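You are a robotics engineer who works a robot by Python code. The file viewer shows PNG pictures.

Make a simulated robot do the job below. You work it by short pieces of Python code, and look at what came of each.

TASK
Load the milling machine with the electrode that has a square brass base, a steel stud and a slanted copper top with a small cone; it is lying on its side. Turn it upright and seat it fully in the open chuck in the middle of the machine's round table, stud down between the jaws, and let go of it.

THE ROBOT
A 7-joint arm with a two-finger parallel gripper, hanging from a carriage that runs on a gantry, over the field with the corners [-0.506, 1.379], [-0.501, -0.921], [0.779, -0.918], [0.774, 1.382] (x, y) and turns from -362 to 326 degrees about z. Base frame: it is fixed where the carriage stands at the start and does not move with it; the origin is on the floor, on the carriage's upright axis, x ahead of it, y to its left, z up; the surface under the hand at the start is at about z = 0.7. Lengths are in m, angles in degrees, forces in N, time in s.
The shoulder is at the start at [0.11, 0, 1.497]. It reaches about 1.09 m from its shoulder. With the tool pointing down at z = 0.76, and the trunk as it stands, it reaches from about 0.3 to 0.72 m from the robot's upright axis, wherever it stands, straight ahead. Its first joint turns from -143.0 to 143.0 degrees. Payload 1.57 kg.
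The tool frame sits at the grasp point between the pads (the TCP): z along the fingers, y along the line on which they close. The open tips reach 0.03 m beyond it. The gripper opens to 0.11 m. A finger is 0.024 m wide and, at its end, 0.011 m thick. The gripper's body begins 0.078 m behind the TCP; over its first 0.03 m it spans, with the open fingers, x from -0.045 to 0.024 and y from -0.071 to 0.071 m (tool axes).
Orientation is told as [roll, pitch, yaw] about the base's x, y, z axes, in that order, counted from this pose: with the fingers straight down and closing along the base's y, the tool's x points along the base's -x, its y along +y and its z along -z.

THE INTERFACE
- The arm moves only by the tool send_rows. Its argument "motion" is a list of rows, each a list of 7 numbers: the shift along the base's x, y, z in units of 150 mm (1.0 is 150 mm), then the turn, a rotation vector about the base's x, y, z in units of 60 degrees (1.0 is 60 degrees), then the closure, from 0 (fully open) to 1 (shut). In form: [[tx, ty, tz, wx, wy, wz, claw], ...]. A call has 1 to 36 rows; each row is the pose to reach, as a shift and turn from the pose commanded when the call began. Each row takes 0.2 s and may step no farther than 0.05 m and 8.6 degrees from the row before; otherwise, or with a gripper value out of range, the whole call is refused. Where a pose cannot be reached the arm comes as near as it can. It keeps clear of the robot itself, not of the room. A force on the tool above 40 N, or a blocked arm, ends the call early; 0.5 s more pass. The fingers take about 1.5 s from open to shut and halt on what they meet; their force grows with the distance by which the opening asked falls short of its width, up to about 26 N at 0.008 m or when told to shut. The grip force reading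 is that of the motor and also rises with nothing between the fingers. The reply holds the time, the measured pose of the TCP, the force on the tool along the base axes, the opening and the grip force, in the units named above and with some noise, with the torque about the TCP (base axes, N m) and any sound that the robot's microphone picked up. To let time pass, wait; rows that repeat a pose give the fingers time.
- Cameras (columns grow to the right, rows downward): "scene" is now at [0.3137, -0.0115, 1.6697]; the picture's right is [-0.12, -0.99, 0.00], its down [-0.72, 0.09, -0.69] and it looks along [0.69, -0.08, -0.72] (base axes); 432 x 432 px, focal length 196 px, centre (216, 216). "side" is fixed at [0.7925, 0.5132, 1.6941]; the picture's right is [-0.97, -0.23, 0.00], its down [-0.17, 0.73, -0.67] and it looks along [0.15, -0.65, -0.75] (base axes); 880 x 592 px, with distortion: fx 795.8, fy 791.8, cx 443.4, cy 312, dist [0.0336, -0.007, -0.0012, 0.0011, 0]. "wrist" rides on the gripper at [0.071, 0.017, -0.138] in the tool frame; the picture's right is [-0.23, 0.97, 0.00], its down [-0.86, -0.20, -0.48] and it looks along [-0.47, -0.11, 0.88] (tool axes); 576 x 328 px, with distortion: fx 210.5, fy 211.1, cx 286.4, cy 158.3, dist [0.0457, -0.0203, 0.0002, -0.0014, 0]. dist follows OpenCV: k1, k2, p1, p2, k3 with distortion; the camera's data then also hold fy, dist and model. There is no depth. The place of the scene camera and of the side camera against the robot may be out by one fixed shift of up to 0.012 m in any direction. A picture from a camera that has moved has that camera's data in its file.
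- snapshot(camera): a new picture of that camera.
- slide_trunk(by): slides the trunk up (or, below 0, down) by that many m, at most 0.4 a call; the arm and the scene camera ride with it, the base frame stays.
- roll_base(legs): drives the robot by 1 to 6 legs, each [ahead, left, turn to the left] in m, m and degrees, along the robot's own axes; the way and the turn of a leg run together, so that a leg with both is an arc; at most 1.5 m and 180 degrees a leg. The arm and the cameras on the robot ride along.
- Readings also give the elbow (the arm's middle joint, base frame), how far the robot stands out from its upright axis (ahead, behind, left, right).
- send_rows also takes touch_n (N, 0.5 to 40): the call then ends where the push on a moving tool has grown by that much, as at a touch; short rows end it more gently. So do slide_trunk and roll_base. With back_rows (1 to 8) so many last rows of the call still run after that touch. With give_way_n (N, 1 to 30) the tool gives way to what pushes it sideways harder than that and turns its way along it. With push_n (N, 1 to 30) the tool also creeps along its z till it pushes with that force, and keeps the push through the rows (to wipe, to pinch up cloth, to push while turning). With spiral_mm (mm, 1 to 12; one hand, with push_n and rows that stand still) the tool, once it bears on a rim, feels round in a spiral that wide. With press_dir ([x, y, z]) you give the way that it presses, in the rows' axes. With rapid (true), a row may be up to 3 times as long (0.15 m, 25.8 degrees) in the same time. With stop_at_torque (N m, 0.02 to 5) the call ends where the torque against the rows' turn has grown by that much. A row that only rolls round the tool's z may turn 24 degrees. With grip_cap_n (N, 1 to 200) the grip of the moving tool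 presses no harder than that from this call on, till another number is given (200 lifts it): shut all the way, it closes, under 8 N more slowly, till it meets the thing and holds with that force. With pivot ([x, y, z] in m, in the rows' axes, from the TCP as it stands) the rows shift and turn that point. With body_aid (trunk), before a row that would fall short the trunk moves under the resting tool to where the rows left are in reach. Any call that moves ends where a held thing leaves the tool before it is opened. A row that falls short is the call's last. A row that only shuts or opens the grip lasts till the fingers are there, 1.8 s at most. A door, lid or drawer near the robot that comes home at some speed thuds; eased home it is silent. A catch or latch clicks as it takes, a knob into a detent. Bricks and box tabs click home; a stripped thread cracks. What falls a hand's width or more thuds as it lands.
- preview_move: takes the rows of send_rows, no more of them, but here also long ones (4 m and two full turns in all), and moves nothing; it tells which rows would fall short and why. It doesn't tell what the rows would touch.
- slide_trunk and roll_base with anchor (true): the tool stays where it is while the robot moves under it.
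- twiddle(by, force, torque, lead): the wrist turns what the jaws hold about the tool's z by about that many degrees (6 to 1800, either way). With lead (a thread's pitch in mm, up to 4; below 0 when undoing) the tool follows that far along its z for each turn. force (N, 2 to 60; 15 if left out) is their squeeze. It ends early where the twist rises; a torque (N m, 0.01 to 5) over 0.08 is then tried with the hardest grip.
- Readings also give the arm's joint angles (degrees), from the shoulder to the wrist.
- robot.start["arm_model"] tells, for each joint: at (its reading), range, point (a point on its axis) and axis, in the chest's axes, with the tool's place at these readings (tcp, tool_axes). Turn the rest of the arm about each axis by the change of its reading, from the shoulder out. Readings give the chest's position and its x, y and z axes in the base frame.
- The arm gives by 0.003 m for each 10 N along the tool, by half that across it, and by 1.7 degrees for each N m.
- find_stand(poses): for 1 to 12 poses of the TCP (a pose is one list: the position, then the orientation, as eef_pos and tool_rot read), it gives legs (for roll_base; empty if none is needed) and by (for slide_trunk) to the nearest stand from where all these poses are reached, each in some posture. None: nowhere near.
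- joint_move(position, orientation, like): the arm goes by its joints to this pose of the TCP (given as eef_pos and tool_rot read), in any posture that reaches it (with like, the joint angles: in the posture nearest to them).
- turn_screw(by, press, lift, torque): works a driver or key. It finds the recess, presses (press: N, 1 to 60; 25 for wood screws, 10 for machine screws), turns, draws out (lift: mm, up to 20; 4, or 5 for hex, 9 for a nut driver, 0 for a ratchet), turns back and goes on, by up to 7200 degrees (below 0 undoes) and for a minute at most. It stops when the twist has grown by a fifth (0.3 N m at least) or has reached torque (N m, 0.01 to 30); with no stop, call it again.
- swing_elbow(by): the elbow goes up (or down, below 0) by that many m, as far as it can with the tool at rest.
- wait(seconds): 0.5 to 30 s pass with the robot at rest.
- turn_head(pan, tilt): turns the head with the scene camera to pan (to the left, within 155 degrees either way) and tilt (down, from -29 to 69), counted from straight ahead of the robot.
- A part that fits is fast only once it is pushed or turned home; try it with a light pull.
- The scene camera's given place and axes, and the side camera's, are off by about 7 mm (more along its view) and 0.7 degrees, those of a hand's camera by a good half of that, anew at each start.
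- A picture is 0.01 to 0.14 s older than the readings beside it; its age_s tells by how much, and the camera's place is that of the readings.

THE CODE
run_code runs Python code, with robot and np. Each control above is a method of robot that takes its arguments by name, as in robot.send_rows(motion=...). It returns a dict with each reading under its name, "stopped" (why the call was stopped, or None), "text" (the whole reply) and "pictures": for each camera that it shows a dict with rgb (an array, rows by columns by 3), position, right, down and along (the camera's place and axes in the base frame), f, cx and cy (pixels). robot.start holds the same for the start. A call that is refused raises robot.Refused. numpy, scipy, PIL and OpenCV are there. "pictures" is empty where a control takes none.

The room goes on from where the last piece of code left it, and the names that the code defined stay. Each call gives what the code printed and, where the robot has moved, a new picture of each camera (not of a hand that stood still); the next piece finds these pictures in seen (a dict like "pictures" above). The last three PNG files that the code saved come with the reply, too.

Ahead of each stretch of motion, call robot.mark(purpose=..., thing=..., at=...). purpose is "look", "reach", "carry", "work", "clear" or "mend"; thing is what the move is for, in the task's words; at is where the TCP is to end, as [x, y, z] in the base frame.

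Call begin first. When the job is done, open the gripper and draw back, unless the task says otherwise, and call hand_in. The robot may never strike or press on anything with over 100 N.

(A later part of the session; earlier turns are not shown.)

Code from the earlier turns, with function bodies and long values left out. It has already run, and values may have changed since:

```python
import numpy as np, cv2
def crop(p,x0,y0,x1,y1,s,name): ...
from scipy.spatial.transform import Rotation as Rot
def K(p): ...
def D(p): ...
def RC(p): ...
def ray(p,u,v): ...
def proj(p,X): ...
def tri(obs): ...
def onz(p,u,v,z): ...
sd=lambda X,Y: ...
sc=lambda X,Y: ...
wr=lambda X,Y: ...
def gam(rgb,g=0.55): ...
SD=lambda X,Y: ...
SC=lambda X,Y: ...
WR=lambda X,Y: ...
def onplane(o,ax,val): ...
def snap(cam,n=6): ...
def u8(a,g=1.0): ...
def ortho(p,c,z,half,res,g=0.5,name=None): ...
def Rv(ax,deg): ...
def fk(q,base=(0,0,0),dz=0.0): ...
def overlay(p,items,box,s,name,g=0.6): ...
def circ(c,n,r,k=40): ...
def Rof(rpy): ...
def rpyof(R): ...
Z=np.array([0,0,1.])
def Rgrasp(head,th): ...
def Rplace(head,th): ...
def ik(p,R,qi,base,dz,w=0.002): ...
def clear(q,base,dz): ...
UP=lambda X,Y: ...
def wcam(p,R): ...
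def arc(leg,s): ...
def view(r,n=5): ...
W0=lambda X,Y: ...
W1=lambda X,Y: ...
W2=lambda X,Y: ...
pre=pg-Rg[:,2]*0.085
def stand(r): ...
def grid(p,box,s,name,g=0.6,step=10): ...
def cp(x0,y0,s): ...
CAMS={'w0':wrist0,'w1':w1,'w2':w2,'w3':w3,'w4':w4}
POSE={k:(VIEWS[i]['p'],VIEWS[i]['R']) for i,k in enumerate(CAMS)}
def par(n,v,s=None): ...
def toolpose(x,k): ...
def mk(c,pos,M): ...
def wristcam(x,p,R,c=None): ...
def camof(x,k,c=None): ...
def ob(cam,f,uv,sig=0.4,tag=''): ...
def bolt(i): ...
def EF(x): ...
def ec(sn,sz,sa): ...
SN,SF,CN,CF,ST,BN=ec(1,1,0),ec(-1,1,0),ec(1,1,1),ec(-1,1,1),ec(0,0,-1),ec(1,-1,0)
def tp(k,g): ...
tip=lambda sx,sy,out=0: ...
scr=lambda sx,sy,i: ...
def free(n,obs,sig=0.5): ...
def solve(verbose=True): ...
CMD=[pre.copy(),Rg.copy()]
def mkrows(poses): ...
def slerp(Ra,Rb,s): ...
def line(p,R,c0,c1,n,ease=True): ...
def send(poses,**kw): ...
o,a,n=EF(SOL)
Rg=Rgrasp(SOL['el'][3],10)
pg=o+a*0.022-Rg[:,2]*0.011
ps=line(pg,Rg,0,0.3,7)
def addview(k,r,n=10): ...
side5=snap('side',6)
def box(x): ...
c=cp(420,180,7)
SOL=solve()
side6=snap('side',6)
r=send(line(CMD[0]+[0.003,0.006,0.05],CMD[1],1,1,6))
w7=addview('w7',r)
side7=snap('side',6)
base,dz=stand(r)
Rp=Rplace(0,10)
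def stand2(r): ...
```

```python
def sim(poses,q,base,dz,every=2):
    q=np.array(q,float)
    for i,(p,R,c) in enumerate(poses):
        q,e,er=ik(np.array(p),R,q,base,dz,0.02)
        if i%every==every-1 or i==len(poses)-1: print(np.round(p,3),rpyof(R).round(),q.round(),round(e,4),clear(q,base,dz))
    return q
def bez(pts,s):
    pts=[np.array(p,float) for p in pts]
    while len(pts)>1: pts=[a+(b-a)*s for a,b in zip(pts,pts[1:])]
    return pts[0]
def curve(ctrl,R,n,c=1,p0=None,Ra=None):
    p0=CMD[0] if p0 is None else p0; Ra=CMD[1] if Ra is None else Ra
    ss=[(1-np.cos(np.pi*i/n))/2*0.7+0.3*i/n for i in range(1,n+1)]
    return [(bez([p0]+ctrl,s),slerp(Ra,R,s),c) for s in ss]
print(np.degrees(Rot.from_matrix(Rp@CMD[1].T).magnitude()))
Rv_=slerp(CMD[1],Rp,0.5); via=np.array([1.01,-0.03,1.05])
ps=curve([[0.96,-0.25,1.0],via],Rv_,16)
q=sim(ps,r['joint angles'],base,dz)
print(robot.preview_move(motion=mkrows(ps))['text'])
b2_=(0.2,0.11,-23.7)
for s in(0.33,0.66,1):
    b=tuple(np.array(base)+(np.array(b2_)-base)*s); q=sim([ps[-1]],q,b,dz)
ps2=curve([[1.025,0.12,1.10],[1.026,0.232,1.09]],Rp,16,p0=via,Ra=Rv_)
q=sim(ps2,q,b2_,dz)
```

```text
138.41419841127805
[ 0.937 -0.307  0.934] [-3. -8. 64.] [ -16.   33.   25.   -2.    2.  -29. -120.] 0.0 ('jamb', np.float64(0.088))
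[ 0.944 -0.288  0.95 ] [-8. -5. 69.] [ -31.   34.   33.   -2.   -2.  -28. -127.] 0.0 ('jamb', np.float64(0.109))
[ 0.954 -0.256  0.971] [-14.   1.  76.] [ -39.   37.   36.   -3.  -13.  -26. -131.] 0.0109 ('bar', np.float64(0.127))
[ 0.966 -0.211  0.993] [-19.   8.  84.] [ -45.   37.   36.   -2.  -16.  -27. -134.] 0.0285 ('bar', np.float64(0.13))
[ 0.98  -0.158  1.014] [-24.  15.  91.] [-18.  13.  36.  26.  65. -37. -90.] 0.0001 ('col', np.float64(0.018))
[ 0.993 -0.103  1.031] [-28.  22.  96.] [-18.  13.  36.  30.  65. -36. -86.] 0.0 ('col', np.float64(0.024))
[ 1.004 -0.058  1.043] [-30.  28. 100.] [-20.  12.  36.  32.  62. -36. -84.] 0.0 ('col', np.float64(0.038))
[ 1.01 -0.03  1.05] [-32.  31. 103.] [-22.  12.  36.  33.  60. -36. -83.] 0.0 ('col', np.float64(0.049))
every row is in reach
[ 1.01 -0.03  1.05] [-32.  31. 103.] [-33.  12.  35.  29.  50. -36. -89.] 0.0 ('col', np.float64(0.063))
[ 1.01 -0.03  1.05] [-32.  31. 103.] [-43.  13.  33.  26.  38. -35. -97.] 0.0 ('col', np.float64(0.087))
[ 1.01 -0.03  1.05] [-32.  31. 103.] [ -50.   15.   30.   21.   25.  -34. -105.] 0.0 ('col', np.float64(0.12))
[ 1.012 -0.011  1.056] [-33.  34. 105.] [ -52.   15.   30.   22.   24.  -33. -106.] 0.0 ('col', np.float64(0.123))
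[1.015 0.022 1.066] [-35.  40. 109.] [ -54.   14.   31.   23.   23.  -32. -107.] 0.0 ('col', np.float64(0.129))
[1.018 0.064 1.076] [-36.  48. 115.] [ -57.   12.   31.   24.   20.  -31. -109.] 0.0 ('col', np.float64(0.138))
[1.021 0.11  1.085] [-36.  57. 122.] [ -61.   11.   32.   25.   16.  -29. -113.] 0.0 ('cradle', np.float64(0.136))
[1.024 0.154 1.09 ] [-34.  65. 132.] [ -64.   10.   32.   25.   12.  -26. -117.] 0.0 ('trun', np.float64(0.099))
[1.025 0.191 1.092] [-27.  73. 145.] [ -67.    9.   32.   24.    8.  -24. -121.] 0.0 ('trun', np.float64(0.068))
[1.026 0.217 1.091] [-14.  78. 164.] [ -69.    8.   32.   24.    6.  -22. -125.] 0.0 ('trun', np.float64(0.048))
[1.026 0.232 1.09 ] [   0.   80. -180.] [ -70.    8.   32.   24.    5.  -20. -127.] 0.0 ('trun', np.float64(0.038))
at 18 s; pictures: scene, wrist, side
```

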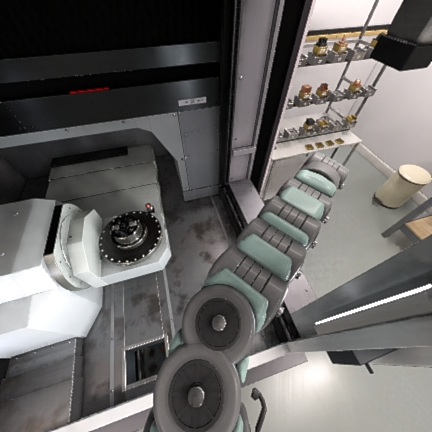

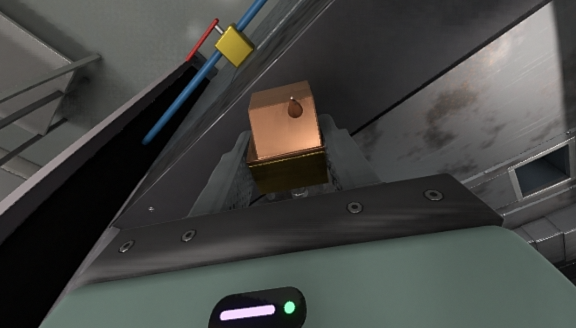

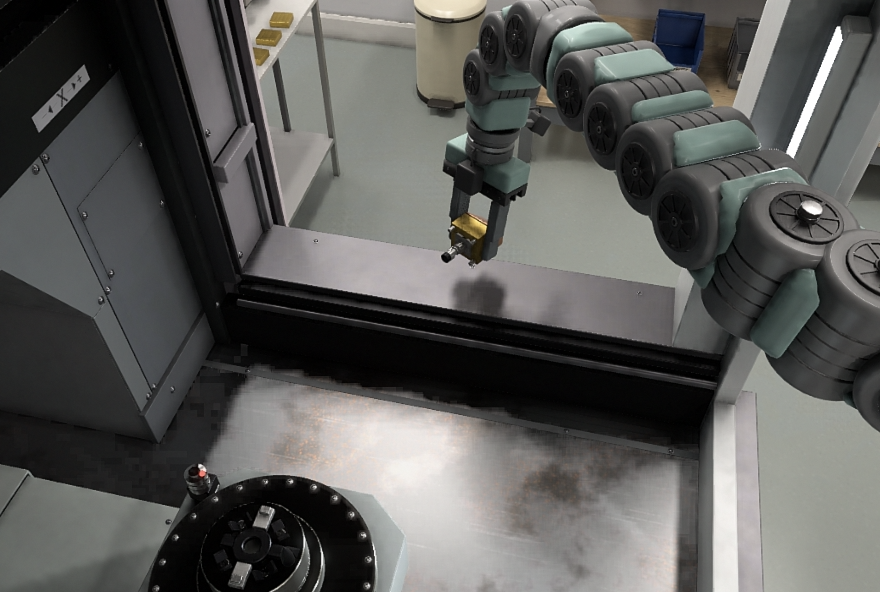

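```python
lift=np.array([0.955,-0.305,1.02]); Rl=Rgrasp(-112,5)
ps=curve([lift],Rl,8)
q=sim(ps,r['joint angles'],base,dz)
print(robot.preview_move(motion=mkrows(ps))['text'])
def legto(b,t):
    d=np.array(t[:2])-b[:2]; turn=t[2]-b[2]; m=np.radians(b[2]+turn/2); k=np.sinc(turn/360)
    return np.array([(np.cos(m)*d[0]+np.sin(m)*d[1])/k,(-np.sin(m)*d[0]+np.cos(m)*d[1])/k,turn])
def after(b,leg,s=1):
    x=arc(leg,s); h=np.radians(b[2]); return (b[0]+np.cos(h)*x[0]-np.sin(h)*x[1],b[1]+np.sin(h)*x[0]+np.cos(h)*x[1],b[2]+x[2])
bt=(0.18,0.07,8); lg=legto(base,bt); print(lg)
for s in np.linspace(0,1,7):
    b=after(base,lg,s); pts,R=fk(q,b,dz); print(np.round(b,3),pts[-1].round(3),rpyof(R).round(),clear(q,b,dz))
ps2=curve([[1.03,0.08,1.11],[1.026,0.232,1.09]],Rp,22,p0=pts[-1],Ra=R)
q2=sim(ps2,q,bt,dz)
print(fk(q2,bt,dz)[0].round(2))
```

```text
[ 0.938 -0.314  0.941] [-0. -9. 62.] [  -7.   33.   19.   -2.    3.  -31. -116.] 0.0 ('jamb', np.float64(0.074))
[ 0.944 -0.31   0.972] [-0. -7. 64.] [  -9.   34.   19.   -2.   -0.  -31. -116.] 0.0 ('jamb', np.float64(0.083))
[ 0.951 -0.307  1.003] [-0. -6. 67.] [  -9.   35.   18.   -2.   -3.  -32. -117.] 0.0 ('jamb', np.float64(0.091))
[ 0.955 -0.305  1.02 ] [ 0. -5. 68.] [  -9.   35.   18.   -2.   -5.  -33. -117.] 0.0 ('bar', np.float64(0.091))
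every row is in reach
[-0.13978582 -0.1044427  31.7       ]
[  0.331   0.153 -23.7  ] [ 0.955 -0.305  1.02 ] [-0. -5. 68.] ('bar', np.float64(0.091))
[  0.303   0.145 -18.417] [ 0.967 -0.253  1.02 ] [-0. -5. 73.] ('bar', np.float64(0.092))
[  0.276   0.135 -13.133] [ 0.973 -0.201  1.02 ] [-0. -5. 79.] ('bar', np.float64(0.097))
[ 0.25   0.122 -7.85 ] [ 0.975 -0.148  1.02 ] [-0. -5. 84.] ('bar', np.float64(0.11))
[ 0.225  0.107 -2.567] [ 0.972 -0.095  1.02 ] [-0. -5. 89.] ('bar', np.float64(0.125))
[0.202 0.089 2.717] [ 0.964 -0.043  1.02 ] [-0. -5. 94.] ('bar', np.float64(0.147))
[0.18 0.07 8.  ] [0.952 0.009 1.02 ] [ -0.  -5. 100.] ('bar', np.float64(0.174))
[0.958 0.015 1.027] [ -2.  -2. 103.] [ -15.   36.   21.   -1.   -8.  -32. -120.] 0.0 ('cradle', np.float64(0.184))
[0.968 0.025 1.038] [ -6.   3. 107.] [ -25.   36.   25.   -1.  -13.  -30. -125.] 0.0 ('cradle', np.float64(0.188))
[0.98  0.041 1.052] [-10.  10. 112.] [ -37.   36.   31.    0.  -17.  -29. -131.] 0.0 ('cradle', np.float64(0.188))
[0.993 0.061 1.066] [-15.  20. 118.] [ -49.   34.   36.    3.  -15.  -27. -138.] 0.0001 ('cradle', np.float64(0.184))
[1.004 0.086 1.078] [-18.  30. 125.] [ -43.   21.   36.   14.   20.  -33. -130.] 0.0 ('cradle', np.float64(0.178))
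[1.014 0.115 1.086] [-21.  41. 131.] [ -39.   16.   36.   19.   27.  -32. -126.] 0.0 ('trun', np.float64(0.148))
[1.02  0.145 1.092] [-23.  53. 138.] [ -37.   13.   36.   21.   26.  -29. -125.] 0.0 ('trun', np.float64(0.115))
[1.024 0.174 1.094] [-22.  63. 145.] [ -37.   11.   36.   22.   23.  -26. -125.] 0.0 ('trun', np.float64(0.086))
[1.026 0.2   1.093] [-19.  71. 155.] [ -38.    9.   35.   23.   17.  -23. -125.] 0.0 ('trun', np.float64(0.062))
[1.026 0.22  1.091] [-10.  77. 167.] [ -39.    8.   35.   23.   12.  -20. -126.] 0.0 ('trun', np.float64(0.046))
[1.026 0.232 1.09 ] [ -0.  80. 180.] [ -40.    8.   34.   22.    9.  -19. -126.] 0.0 ('trun', np.float64(0.038))
[[0.29 0.09 1.4 ]
 [0.29 0.09 1.32]
 [0.29 0.09 1.25]
 [0.31 0.1  1.19]
 [0.32 0.12 1.13]
 [0.36 0.11 1.08]
 [0.42 0.08 1.06]
 [0.48 0.07 1.05]
 [0.54 0.07 1.05]
 [0.6  0.1  1.07]
 [0.64 0.14 1.09]
 [0.68 0.18 1.11]
 [0.73 0.22 1.13]
 [0.8  0.23 1.13]
 [0.86 0.23 1.12]
 [1.03 0.23 1.09]]
at 18 s; pictures: scene, wrist, side
```

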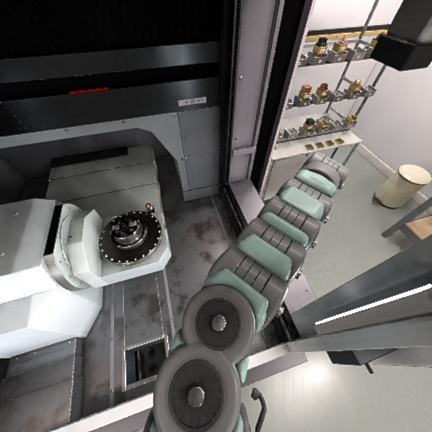

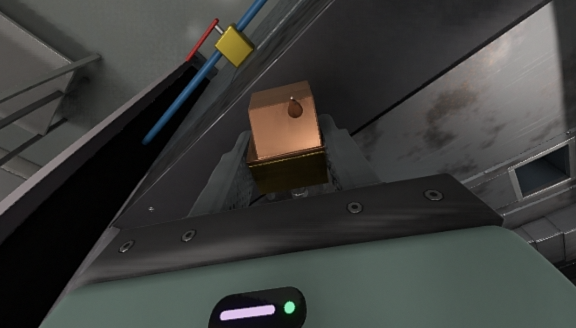

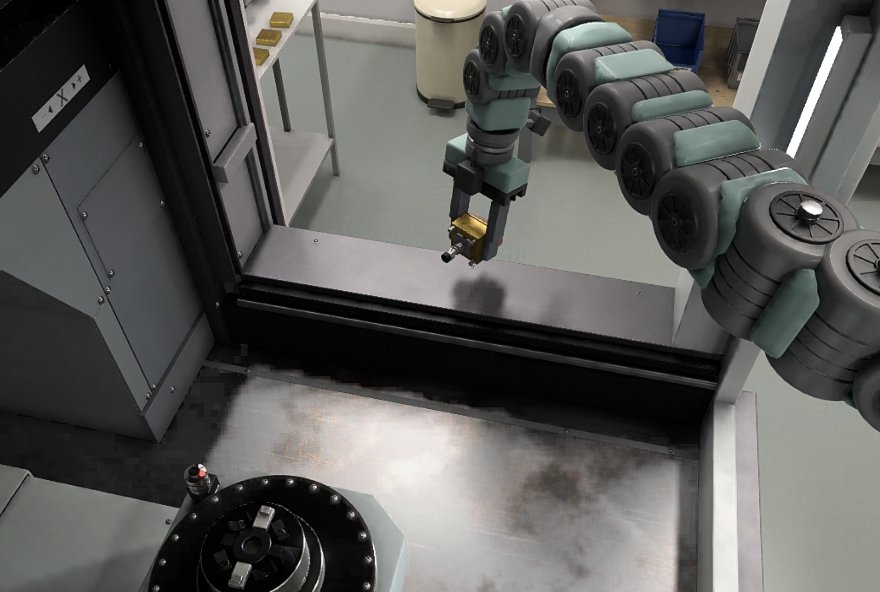

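```python
robot.mark(purpose="carry",thing="electrode",at=[0.952,0.009,1.02])
r=send(ps); assert r['stopped'] is None
base,dz=stand(r); lg=legto(base,bt)
r=robot.roll_base(legs=[list(lg)]); print(r['text'])
CMD[0]=np.array(r['eef_pos'])+[0,0,0.002]; CMD[1]=Rof(r['tool_rot'])
w8=addview('w8',r); side8=snap('side',6); r8=r
crop(u8(w8['rgb'],0.6),196,70,396,230,5,'a.png')
```

```text
time_s: 19.7
eef_pos: [0.9544, -0.3053, 1.0215]
tool_rot: [0.3, -5.2, 67.7]
force: [-0.9, 0.2, -11.5]
ft_torque: [0.0, 0.0, -0.03]
opening: 0.0512
gripper_force: 26.1
joint angles: [-8.8, 33.8, 17.3, 0.5, -1.9, -34.6, -116.8]
elbow: [0.8035, -0.1651, 1.3132]
joints allow a turn about the tool's z of: [290.0, -50.0]
trunk travel left (down, up): [-0.257, 0.338]
robot x, y, heading: [0.3308, 0.1533, -23.7]
stands out: [0.823, 0.141, 0.103, 0.276]
chest position: [0.3287, 0.1512, 1.3181]
chest axes: [[0.9156, -0.4021, -0.001], [0.4021, 0.9156, 0.0002], [0.0008, -0.0006, 1.0]]
head pan, tilt: [7.9, 55.1]
time_s: 21.7
eef_pos: [0.9518, 0.0117, 1.0204]
tool_rot: [0.3, -5.3, 99.6]
force: [-0.7, -1.5, -11.3]
ft_torque: [-0.01, 0.0, 0.03]
opening: 0.0512
gripper_force: 25.9
joint angles: [-8.8, 33.8, 17.3, 0.4, -1.9, -34.6, -116.9]
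elbow: [0.7473, 0.0521, 1.3096]
trunk travel left (down, up): [-0.257, 0.338]
robot x, y, heading: [0.1787, 0.0679, 8.1]
stands out: [0.823, 0.141, 0.103, 0.277]
chest position: [0.1783, 0.0675, 1.3185]
chest axes: [[0.9897, 0.1434, -0.0009], [-0.1434, 0.9897, 0.0001], [0.0009, 0.0, 1.0]]
head pan, tilt: [7.9, 55.1]
at 22 s; pictures: scene, wrist, side, a.png
```

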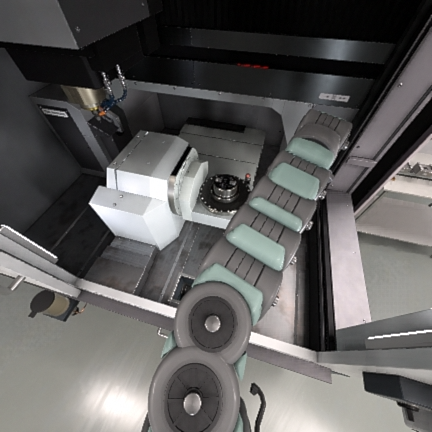

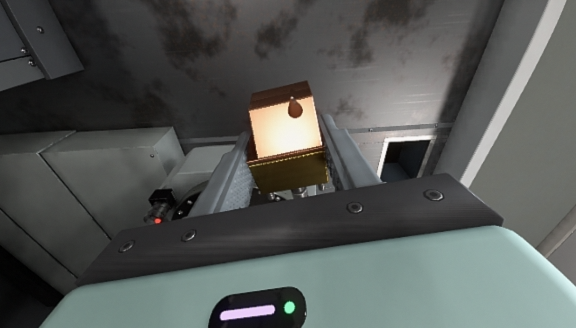

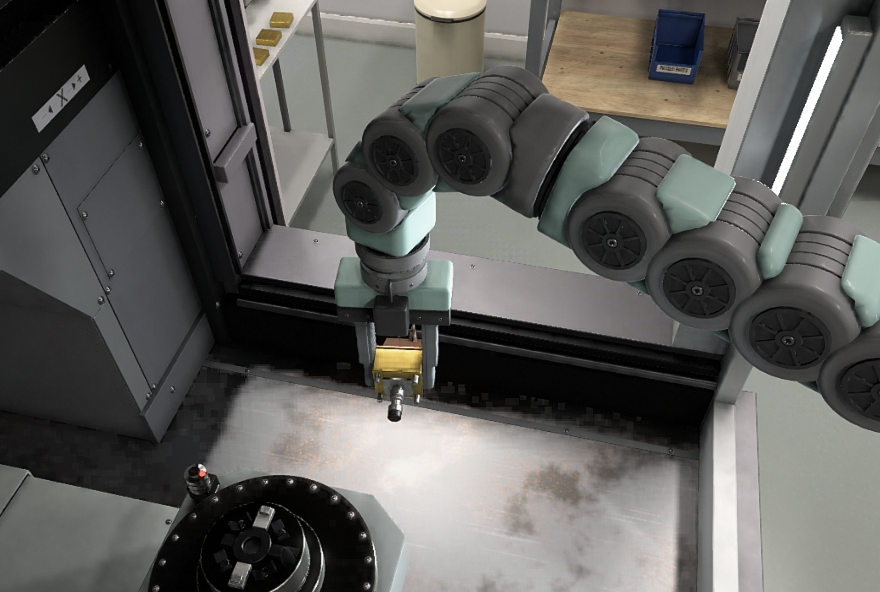

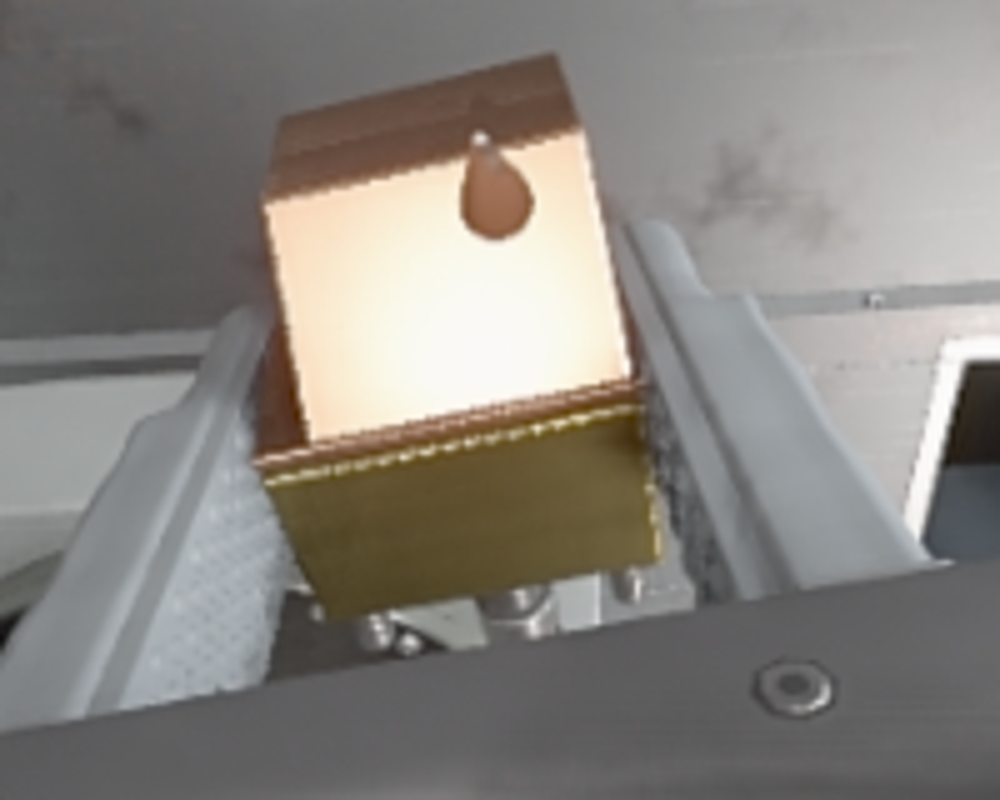

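```python
x=SOL
it=[(x['led'],'cyan'),(x['cov'],'cyan')]+[(bolt(i)(x),'red') for i in range(24)]
overlay(camof(x,'w8'),it,(120,130,240,240),9,'a.png')
crop(u8(side8['rgb'],0.6),330,290,470,430,7.5,'b.png')
crop(u8(w8['rgb'],0.6),120,130,240,240,9,'c.png')
```

```text
at 22 s; pictures: a.png, b.png, c.png
```

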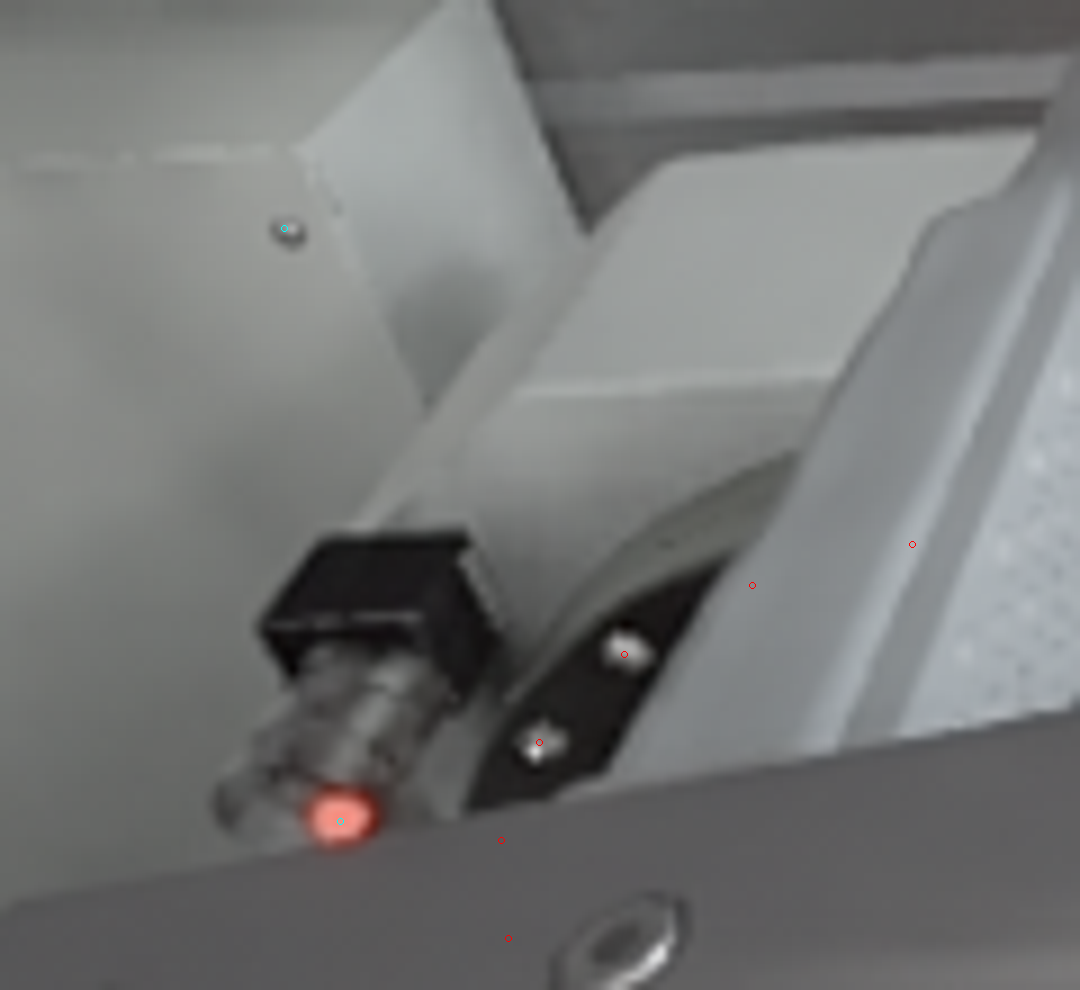

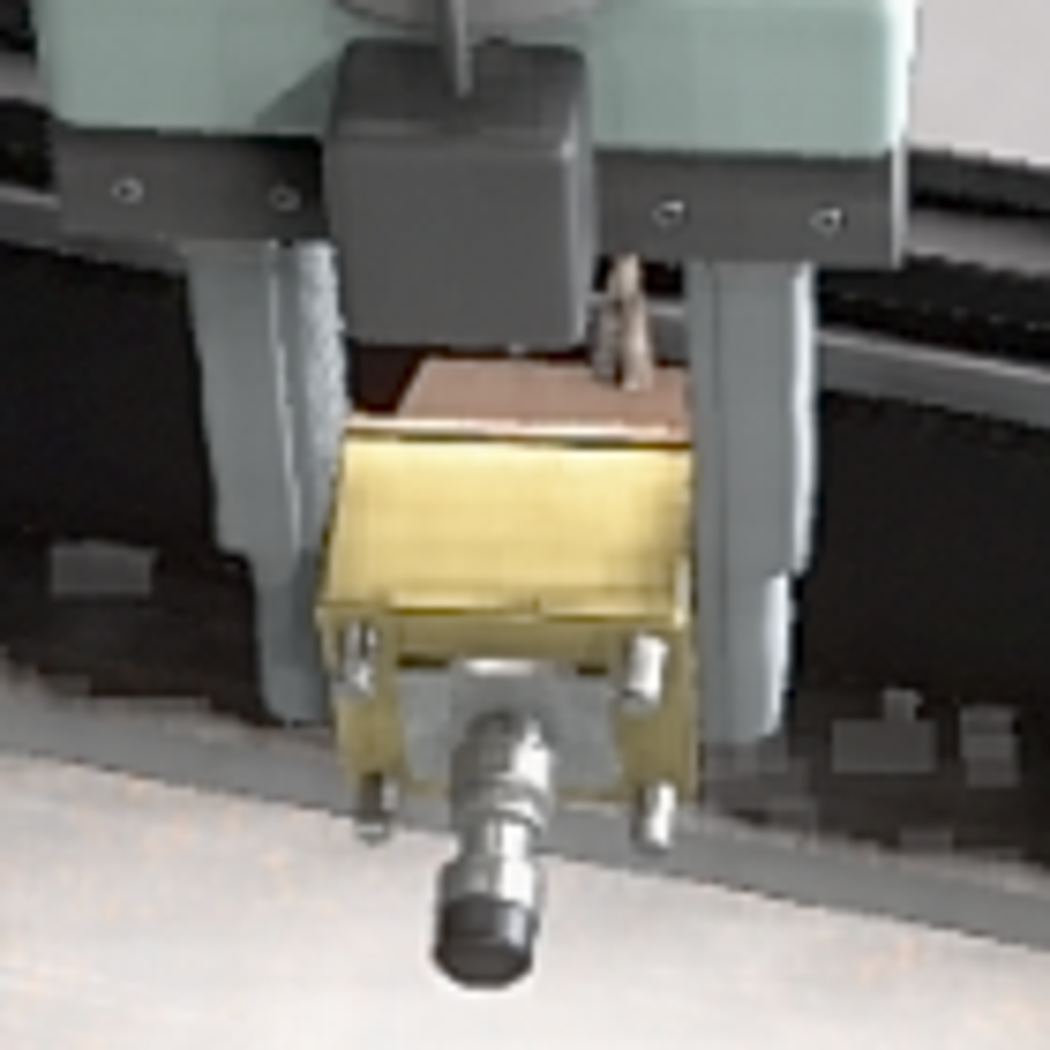

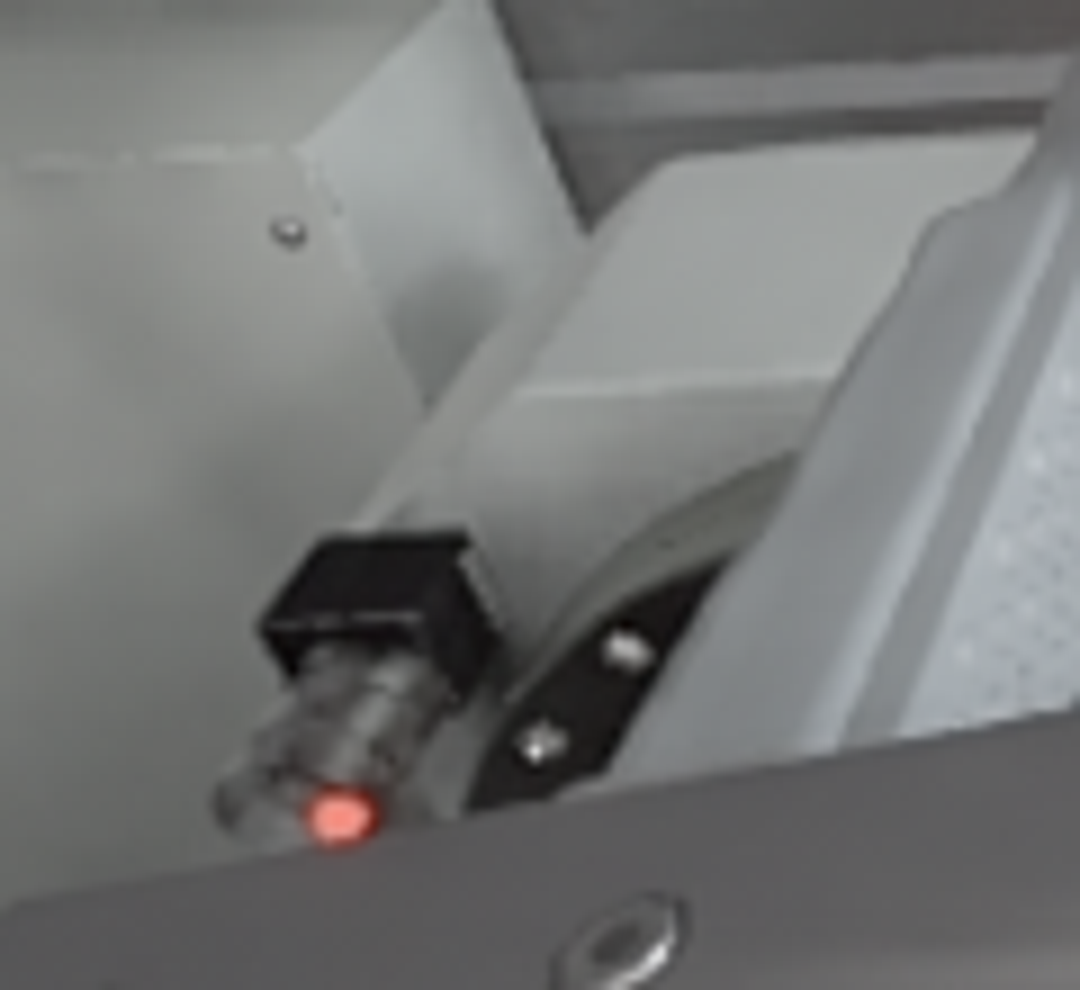

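```python
c=cp(120,130,9)
ob('w8',lambda x:x['led'],c(340,818),0.4,'led'); ob('w8',lambda x:x['cov'],c(289,231),0.5,'cov')
for q in[(543,743),(627,650)]:
    i=min(range(24),key=lambda i:np.linalg.norm(proj(camof(SOL,'w8'),bolt(i)(SOL))[0]-c(*q))); ob('w8',bolt(i),c(*q),0.35,'bolt')
p6,R6=toolpose(SOL,'w6'); o,a,n=EF(SOL); RE=np.c_[-Z,n,a]  # electrode axes: x = away from hand, y = tool y, z = stud->cone
print('det',np.linalg.det(RE),'in hand',(R6.T@(o-p6)).round(4),(R6.T@RE).round(4))
if np.linalg.det(RE)<0: RE[:,1]*=-1
RH0=R6.T@RE
par('hp',R6.T@(o-p6),0.001); par('hr',[0,0,0],np.radians(0.4))
def inhand(x): return x['hp'],Rot.from_rotvec(x['hr']).as_matrix()@RH0
sy=np.sign(RE[:,1]@n)
def hc(sn,sz,sa):
    def g(x):
        w,t,l=x['ed']; p,R=inhand(x); return p+R@np.array([-sz*w/2,sy*sn*w/2,t if sa==1 else(0 if sa==0 else -l)])
    return g
c=cp(196,70,5)
for g,q in[((-1,1,1),(265,483)),((1,1,1),(641,407)),((-1,1,0),(328,622)),((1,1,0),(662,561))]: ob('w8',tp('w8',hc(*g)),c(*q),0.5,'hand')
c=cp(330,290,7.5)
for g,q in[((-1,1,1),(345,437)),((1,1,1),(694,450)),((-1,1,0),(317,603)),((1,1,0),(690,618)),((1,-1,0),(698,801)),((0,0,-1),(483,950))]: ob('s',tp('w8',hc(*g)),c(*q),0.6,'hand8')
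for g,q in[(scr(-1,-1,0),(127,190)),(scr(-1,-1,1),(283,198)),(scr(-1,1,1),(669,211)),(scr(-1,1,0),(827,219))]: ob('s',tp('w8',g),c(*q),0.5,'h8')
c=cp(420,150,7)
for g,q in[((-1,1,1),(327,443)),((-1,1,0),(222,512)),((1,1,0),(408,625)),((1,-1,0),(402,797)),((0,0,-1),(182,755))]: ob('s',tp('w7',hc(*g)),c(*q),0.6,'hand7')
for g,q in[(scr(-1,-1,0),(197,127)),(scr(-1,1,1),(474,290)),(scr(-1,1,0),(555,336))]: ob('s',tp('w7',g),c(*q),0.6,'h7')
cs=cp(190,490,8); cw=cp(250,0,6)
free('knobR',[('s',cs(600,150)),('w2',cw(484,556))]); free('knobL',[('s',cs(370,702)),('w2',cw(872,316))])
free('jawRin',[('s',cs(502,295)),('w2',cw(588,530))]); free('jawLin',[('s',cs(374,572)),('w2',cw(778,413))])
free('seat',[('s',cs(728,345)),('w2',cw(503,402))]); free('seat2',[('s',cs(272,588)),('w2',cw(790,462))])
SOL=solve()
hp,RH=inhand(SOL); print(hp.round(4),RH.round(4))
```

```text
det -0.9999999999999999 in hand [-0.0214 -0.0009  0.015 ] [[ 1.767e-01 -2.100e-03  9.843e-01]
 [ 1.100e-03  1.000e+00  1.900e-03]
 [ 9.843e-01 -8.000e-04 -1.767e-01]]
wr [ 0.3469 -0.5552 -0.2637] +- [0.0486 0.087  0.0649]
wt [-0.003  -0.0004  0.0054] +- [0.0004 0.0001 0.0007]
sr [ 0.2264 -0.1535 -0.2342] +- [0.0718 0.0756 0.0663]
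st [-0.0086 -0.0006  0.0011] +- [0.0012 0.0009 0.0018]
rw0 [ 0.0309 -0.001  -0.0102] +- [0.0452 0.047  0.0445]
tw0 [ 0.0001  0.0004 -0.    ] +- [0.0004 0.0005 0.0004]
rw1 [-0. -0.  0.] +- [0.05 0.05 0.05]
tw1 [ 0.  0. -0.] +- [0.0005 0.0005 0.0005]
rw2 [-0.0155  0.0161  0.0114] +- [0.0424 0.0469 0.0398]
tw2 [-0.0008  0.0005 -0.0004] +- [0.0003 0.0004 0.0004]
rw3 [ 0.0041 -0.0019  0.0061] +- [0.0436 0.0474 0.0404]
tw3 [ 0.0001 -0.0011  0.    ] +- [0.0004 0.0004 0.0004]
rw4 [-0.0014  0.0105 -0.0034] +- [0.0495 0.0491 0.0496]
tw4 [-0.0003 -0.0001 -0.0002] +- [0.0004 0.0004 0.0004]
tab [1.0366 0.2316 0.9263 0.1042 6.1034] +- [0.0004 0.0005 0.0008 0.0002 0.0738]
el [   0.9419   -0.3015    0.8627 -119.748 ] +- [0.0004 0.0004 0.0007 0.2741]
ed [0.0501 0.0286 0.0393] +- [0.0002 0.0002 0.0005]
scr [ 0.0239 -0.0882  0.0457  0.0251] +- [0.0003 0.0007 0.0002 0.0001]
fw [0.0113] +- [0.0002]
ft [0.0301] +- [0.0005]
fo [0.0562] +- [0.0003]
led [1.1326 0.1527 0.9518] +- [0.0006 0.0005 0.001 ]
cov [1.2188 0.1468 0.7923] +- [0.001  0.0007 0.0017]
fl1 [ 0.7576 -0.155   0.7007] +- [0.0014 0.0023 0.0033]
bore [1.0365 0.2322 0.9918] +- [0.0006 0.0006 0.0014]
rw5 [ 0.0004  0.0023 -0.0007] +- [0.0498 0.0495 0.0497]
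tw5 [0.0008 0.0001 0.0003] +- [0.0004 0.0004 0.0004]
rw6 [-0.  0. -0.] +- [0.05 0.05 0.05]
tw6 [0. 0. 0.] +- [0.0005 0.0005 0.0005]
rw7 [ 0.0006  0.0002 -0.0049] +- [0.0498 0.0495 0.0499]
tw7 [ 0.0002 -0.0001  0.0001] +- [0.0004 0.0004 0.0004]
rw8 [-0.0045 -0.0087 -0.0018] +- [0.049  0.047  0.0482]
tw8 [-0.0001 -0.0001  0.0002] +- [0.0003 0.0004 0.0004]
hp [-0.0204  0.0001  0.0145] +- [0.0003 0.0002 0.0006]
hr [-0.0005  0.001  -0.0012] +- [0.0051 0.0059 0.0043]
knobR [1.037  0.1954 0.9942] +- [0.0007 0.0006 0.0017]
knobL [1.036  0.2667 0.9974] +- [0.0006 0.0006 0.0012]
jawRin [1.0436 0.2138 0.9899] +- [0.0007 0.0006 0.0016]
jawLin [1.0437 0.2501 0.9915] +- [0.0006 0.0006 0.0013]
seat [1.0169 0.2111 0.9833] +- [0.0006 0.0006 0.0015]
seat2 [1.0568 0.2514 0.983 ] +- [0.0008 0.0006 0.0014]
  big s hand8 [422.  372.4] [-1.28  0.42]
  big s hand7 [466.7 213.3] [-1.31 -0.45]
rms 0.2799689693513441
[-0.0204  0.0001  0.0145] [[ 1.777e-01  9.000e-04  9.841e-01]
 [ 1.400e-03 -1.000e+00  7.000e-04]
 [ 9.841e-01  1.200e-03 -1.777e-01]]
at 22 s; pictures: none, as the robot has not moved
```

```python
CH=np.array([1.0366,0.2318]); yawc=0.2
Rp=Rv([0,0,1],yawc)@RH.T
def tcp_for(zb,R=None): return np.r_[CH,zb]-(Rp if R is None else R)@hp
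hov=tcp_for(0.992+0.0393+0.018); print(hov,rpyof(Rp))
CMD[0]=np.array(r8['eef_pos']); CMD[1]=Rof(r8['tool_rot'])
n=26; ss=[(1-np.cos(np.pi*i/n))/2*0.8+0.2*i/n for i in range(1,n+1)]
ps=[(bez([CMD[0],[1.02,0.06,1.09],hov+[0,-0.01,0.06],hov],s),slerp(CMD[1],Rp,(lambda u:u+0.25*np.sin(np.pi*u)*u)(min(1,s/0.95))),1) for s in ss]
base,dz=stand(r8)
q=sim(ps,r8['joint angles'],base,dz)
for p,R,c in ps[1::2]: print((p+R@hc(0,0,-1)(SOL)).round(3),end=' ')
print(max(np.degrees(Rot.from_matrix(a[1]@b[1].T).magnitude()) for a,b in zip(ps,ps[1:])))
print(robot.preview_move(motion=mkrows(ps))['text'])
```

```text
[1.0259764  0.2318496  1.07197629] [   0.22350532   79.76576748 -179.5005504 ]
[0.957 0.016 1.026] [ -1.  -3. 102.] [ -13.   34.   19.    1.   -4.  -34. -119.] 0.0 ('cradle', np.float64(0.183))
[0.966 0.025 1.036] [ -4.   1. 105.] [ -20.   34.   23.    2.   -7.  -33. -123.] 0.0 ('cradle', np.float64(0.187))
[0.978 0.039 1.049] [ -9.   8. 111.] [ -32.   33.   28.    3.   -9.  -32. -129.] 0.0 ('cradle', np.float64(0.189))
[0.99  0.061 1.064] [-14.  17. 117.] [ -45.   32.   34.    4.   -9.  -29. -136.] 0.0 ('cradle', np.float64(0.185))
[1.002 0.089 1.078] [-18.  29. 125.] [ -44.   21.   36.   14.   19.  -33. -130.] 0.0001 ('cradle', np.float64(0.18))
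[1.011 0.12  1.09 ] [-22.  43. 132.] [ -38.   16.   36.   19.   28.  -32. -125.] 0.0 ('trun', np.float64(0.143))
[1.018 0.152 1.098] [-23.  56. 141.] [ -36.   13.   36.   22.   26.  -29. -125.] 0.0 ('trun', np.float64(0.109))
[1.022 0.181 1.101] [-21.  66. 150.] [ -36.   10.   36.   23.   22.  -25. -126.] 0.0 ('trun', np.float64(0.082))
[1.024 0.203 1.098] [-15.  74. 160.] [ -37.    9.   35.   23.   16.  -22. -127.] 0.0 ('trun', np.float64(0.062))
[1.025 0.218 1.092] [ -8.  77. 170.] [ -38.    8.   34.   23.   12.  -20. -127.] 0.0 ('trun', np.float64(0.049))
[1.026 0.227 1.084] [ -2.  79. 178.] [ -39.    8.   34.   22.    9.  -19. -127.] 0.0 ('trun', np.float64(0.043))
[1.026 0.231 1.077] [   0.   80. -180.] [ -39.    8.   33.   22.    7.  -18. -126.] 0.0 ('trun', np.float64(0.04))
[1.026 0.232 1.072] [   0.   80. -180.] [ -40.    7.   33.   22.    6.  -18. -126.] 0.0 ('trun', np.float64(0.039))
[0.946 0.075 1.008] [0.952 0.082 1.014] [0.961 0.093 1.02 ] [0.972 0.108 1.026] [0.983 0.126 1.031] [0.997 0.147 1.035] [1.01  0.169 1.038] [1.021 0.19  1.039] [1.029 0.208 1.036] [1.034 0.22  1.03 ] [1.036 0.227 1.022] [1.037 0.231 1.015] [1.037 0.232 1.01 ] 8.514912595464885
every row is in reach
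at 22 s; pictures: scene, wrist, side
```

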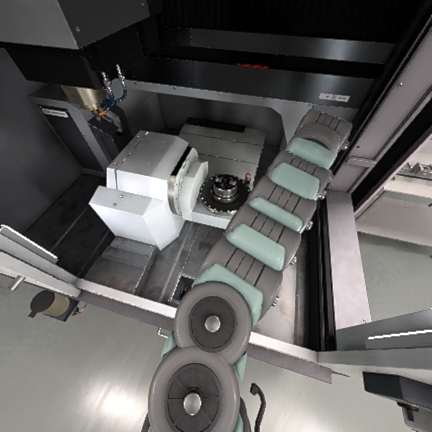

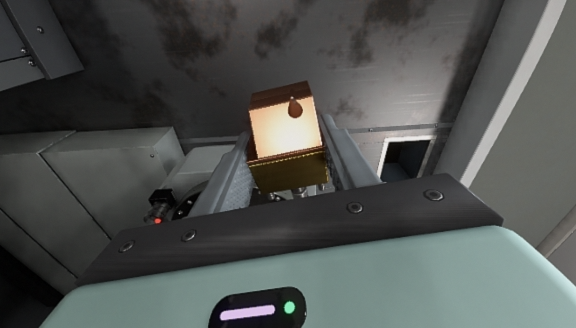

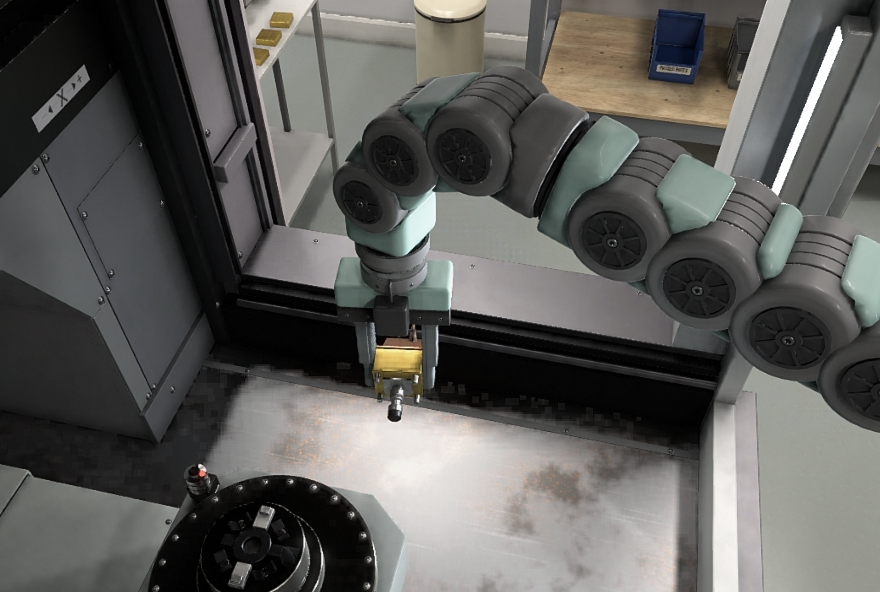

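```python
n=32; ss=[(1-np.cos(np.pi*i/n))/2*0.8+0.2*i/n for i in range(1,n+1)]
ps=[(bez([CMD[0],[1.02,0.06,1.09],hov+[0,-0.01,0.06],hov],s),slerp(CMD[1],Rp,(lambda u:u+0.25*np.sin(np.pi*u)*u)(min(1,s/0.95))),1) for s in ss]
robot.mark(purpose="carry",thing="electrode, upright over the chuck",at=list(hov))
r=send(ps)
w9=addview('w9',r); side9=snap('side',8); r9=r
def hbox(x,k):
    p,R=toolpose(x,k); P_=lambda *a:p+R@hc(*a)(x)
    return [(np.array([P_(1,1,s),P_(-1,1,s),P_(-1,-1,s),P_(1,-1,s),P_(1,1,s)]),'red') for s in(0,1)]+[(np.array([P_(i,j,0),P_(i,j,1)]),'red') for i in(1,-1) for j in(1,-1)]+[(np.array([P_(0,0,0),P_(0,0,-1)]),'cyan')]
overlay(camof(SOL,'w9'),hbox(SOL,'w9'),(196,70,396,230),5,'a.png')
overlay(camof(SOL,'s',side9),hbox(SOL,'w9')+[(circ(SOL['bore'],Z,0.008),'yellow')],(170,470,400,592),5.5,'b.png')
p,R=toolpose(SOL,'w9'); print('stud tip',p+R@hc(0,0,-1)(SOL),'base',p+R@hp,'tilt',Rot.from_matrix(R@Rp.T).as_rotvec(degrees=True))
```

```text
time_s: 29.4
eef_pos: [1.0265, 0.2326, 1.0715]
tool_rot: [1.4, 79.6, -178.6]
force: [0.1, -0.2, -10.9]
ft_torque: [0.01, 0.12, 0.01]
opening: 0.0512
gripper_force: 26.0
joint angles: [-40.6, 8.2, 36.4, 22.2, 13.3, -19.3, -127.7]
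elbow: [0.6038, 0.1016, 1.0455]
joints allow a turn about the tool's z of: [360.0, -40.0]
trunk travel left (down, up): [-0.217, 0.378]
robot x, y, heading: [0.1785, 0.0679, 8.2]
stands out: [0.898, 0.141, 0.136, 0.126]
chest position: [0.1782, 0.0668, 1.2779]
chest axes: [[0.9896, 0.1437, -0.0011], [-0.1437, 0.9896, 0.0], [0.0011, 0.0002, 1.0]]
head pan, tilt: [7.9, 55.1]
stud tip [1.03719768 0.23152832 1.01015791] base [1.03730489 0.23163847 1.04948724] tilt [-0.16070736  0.15593282 -0.17967079]
at 29 s; pictures: scene, wrist, side, a.png, b.png
```

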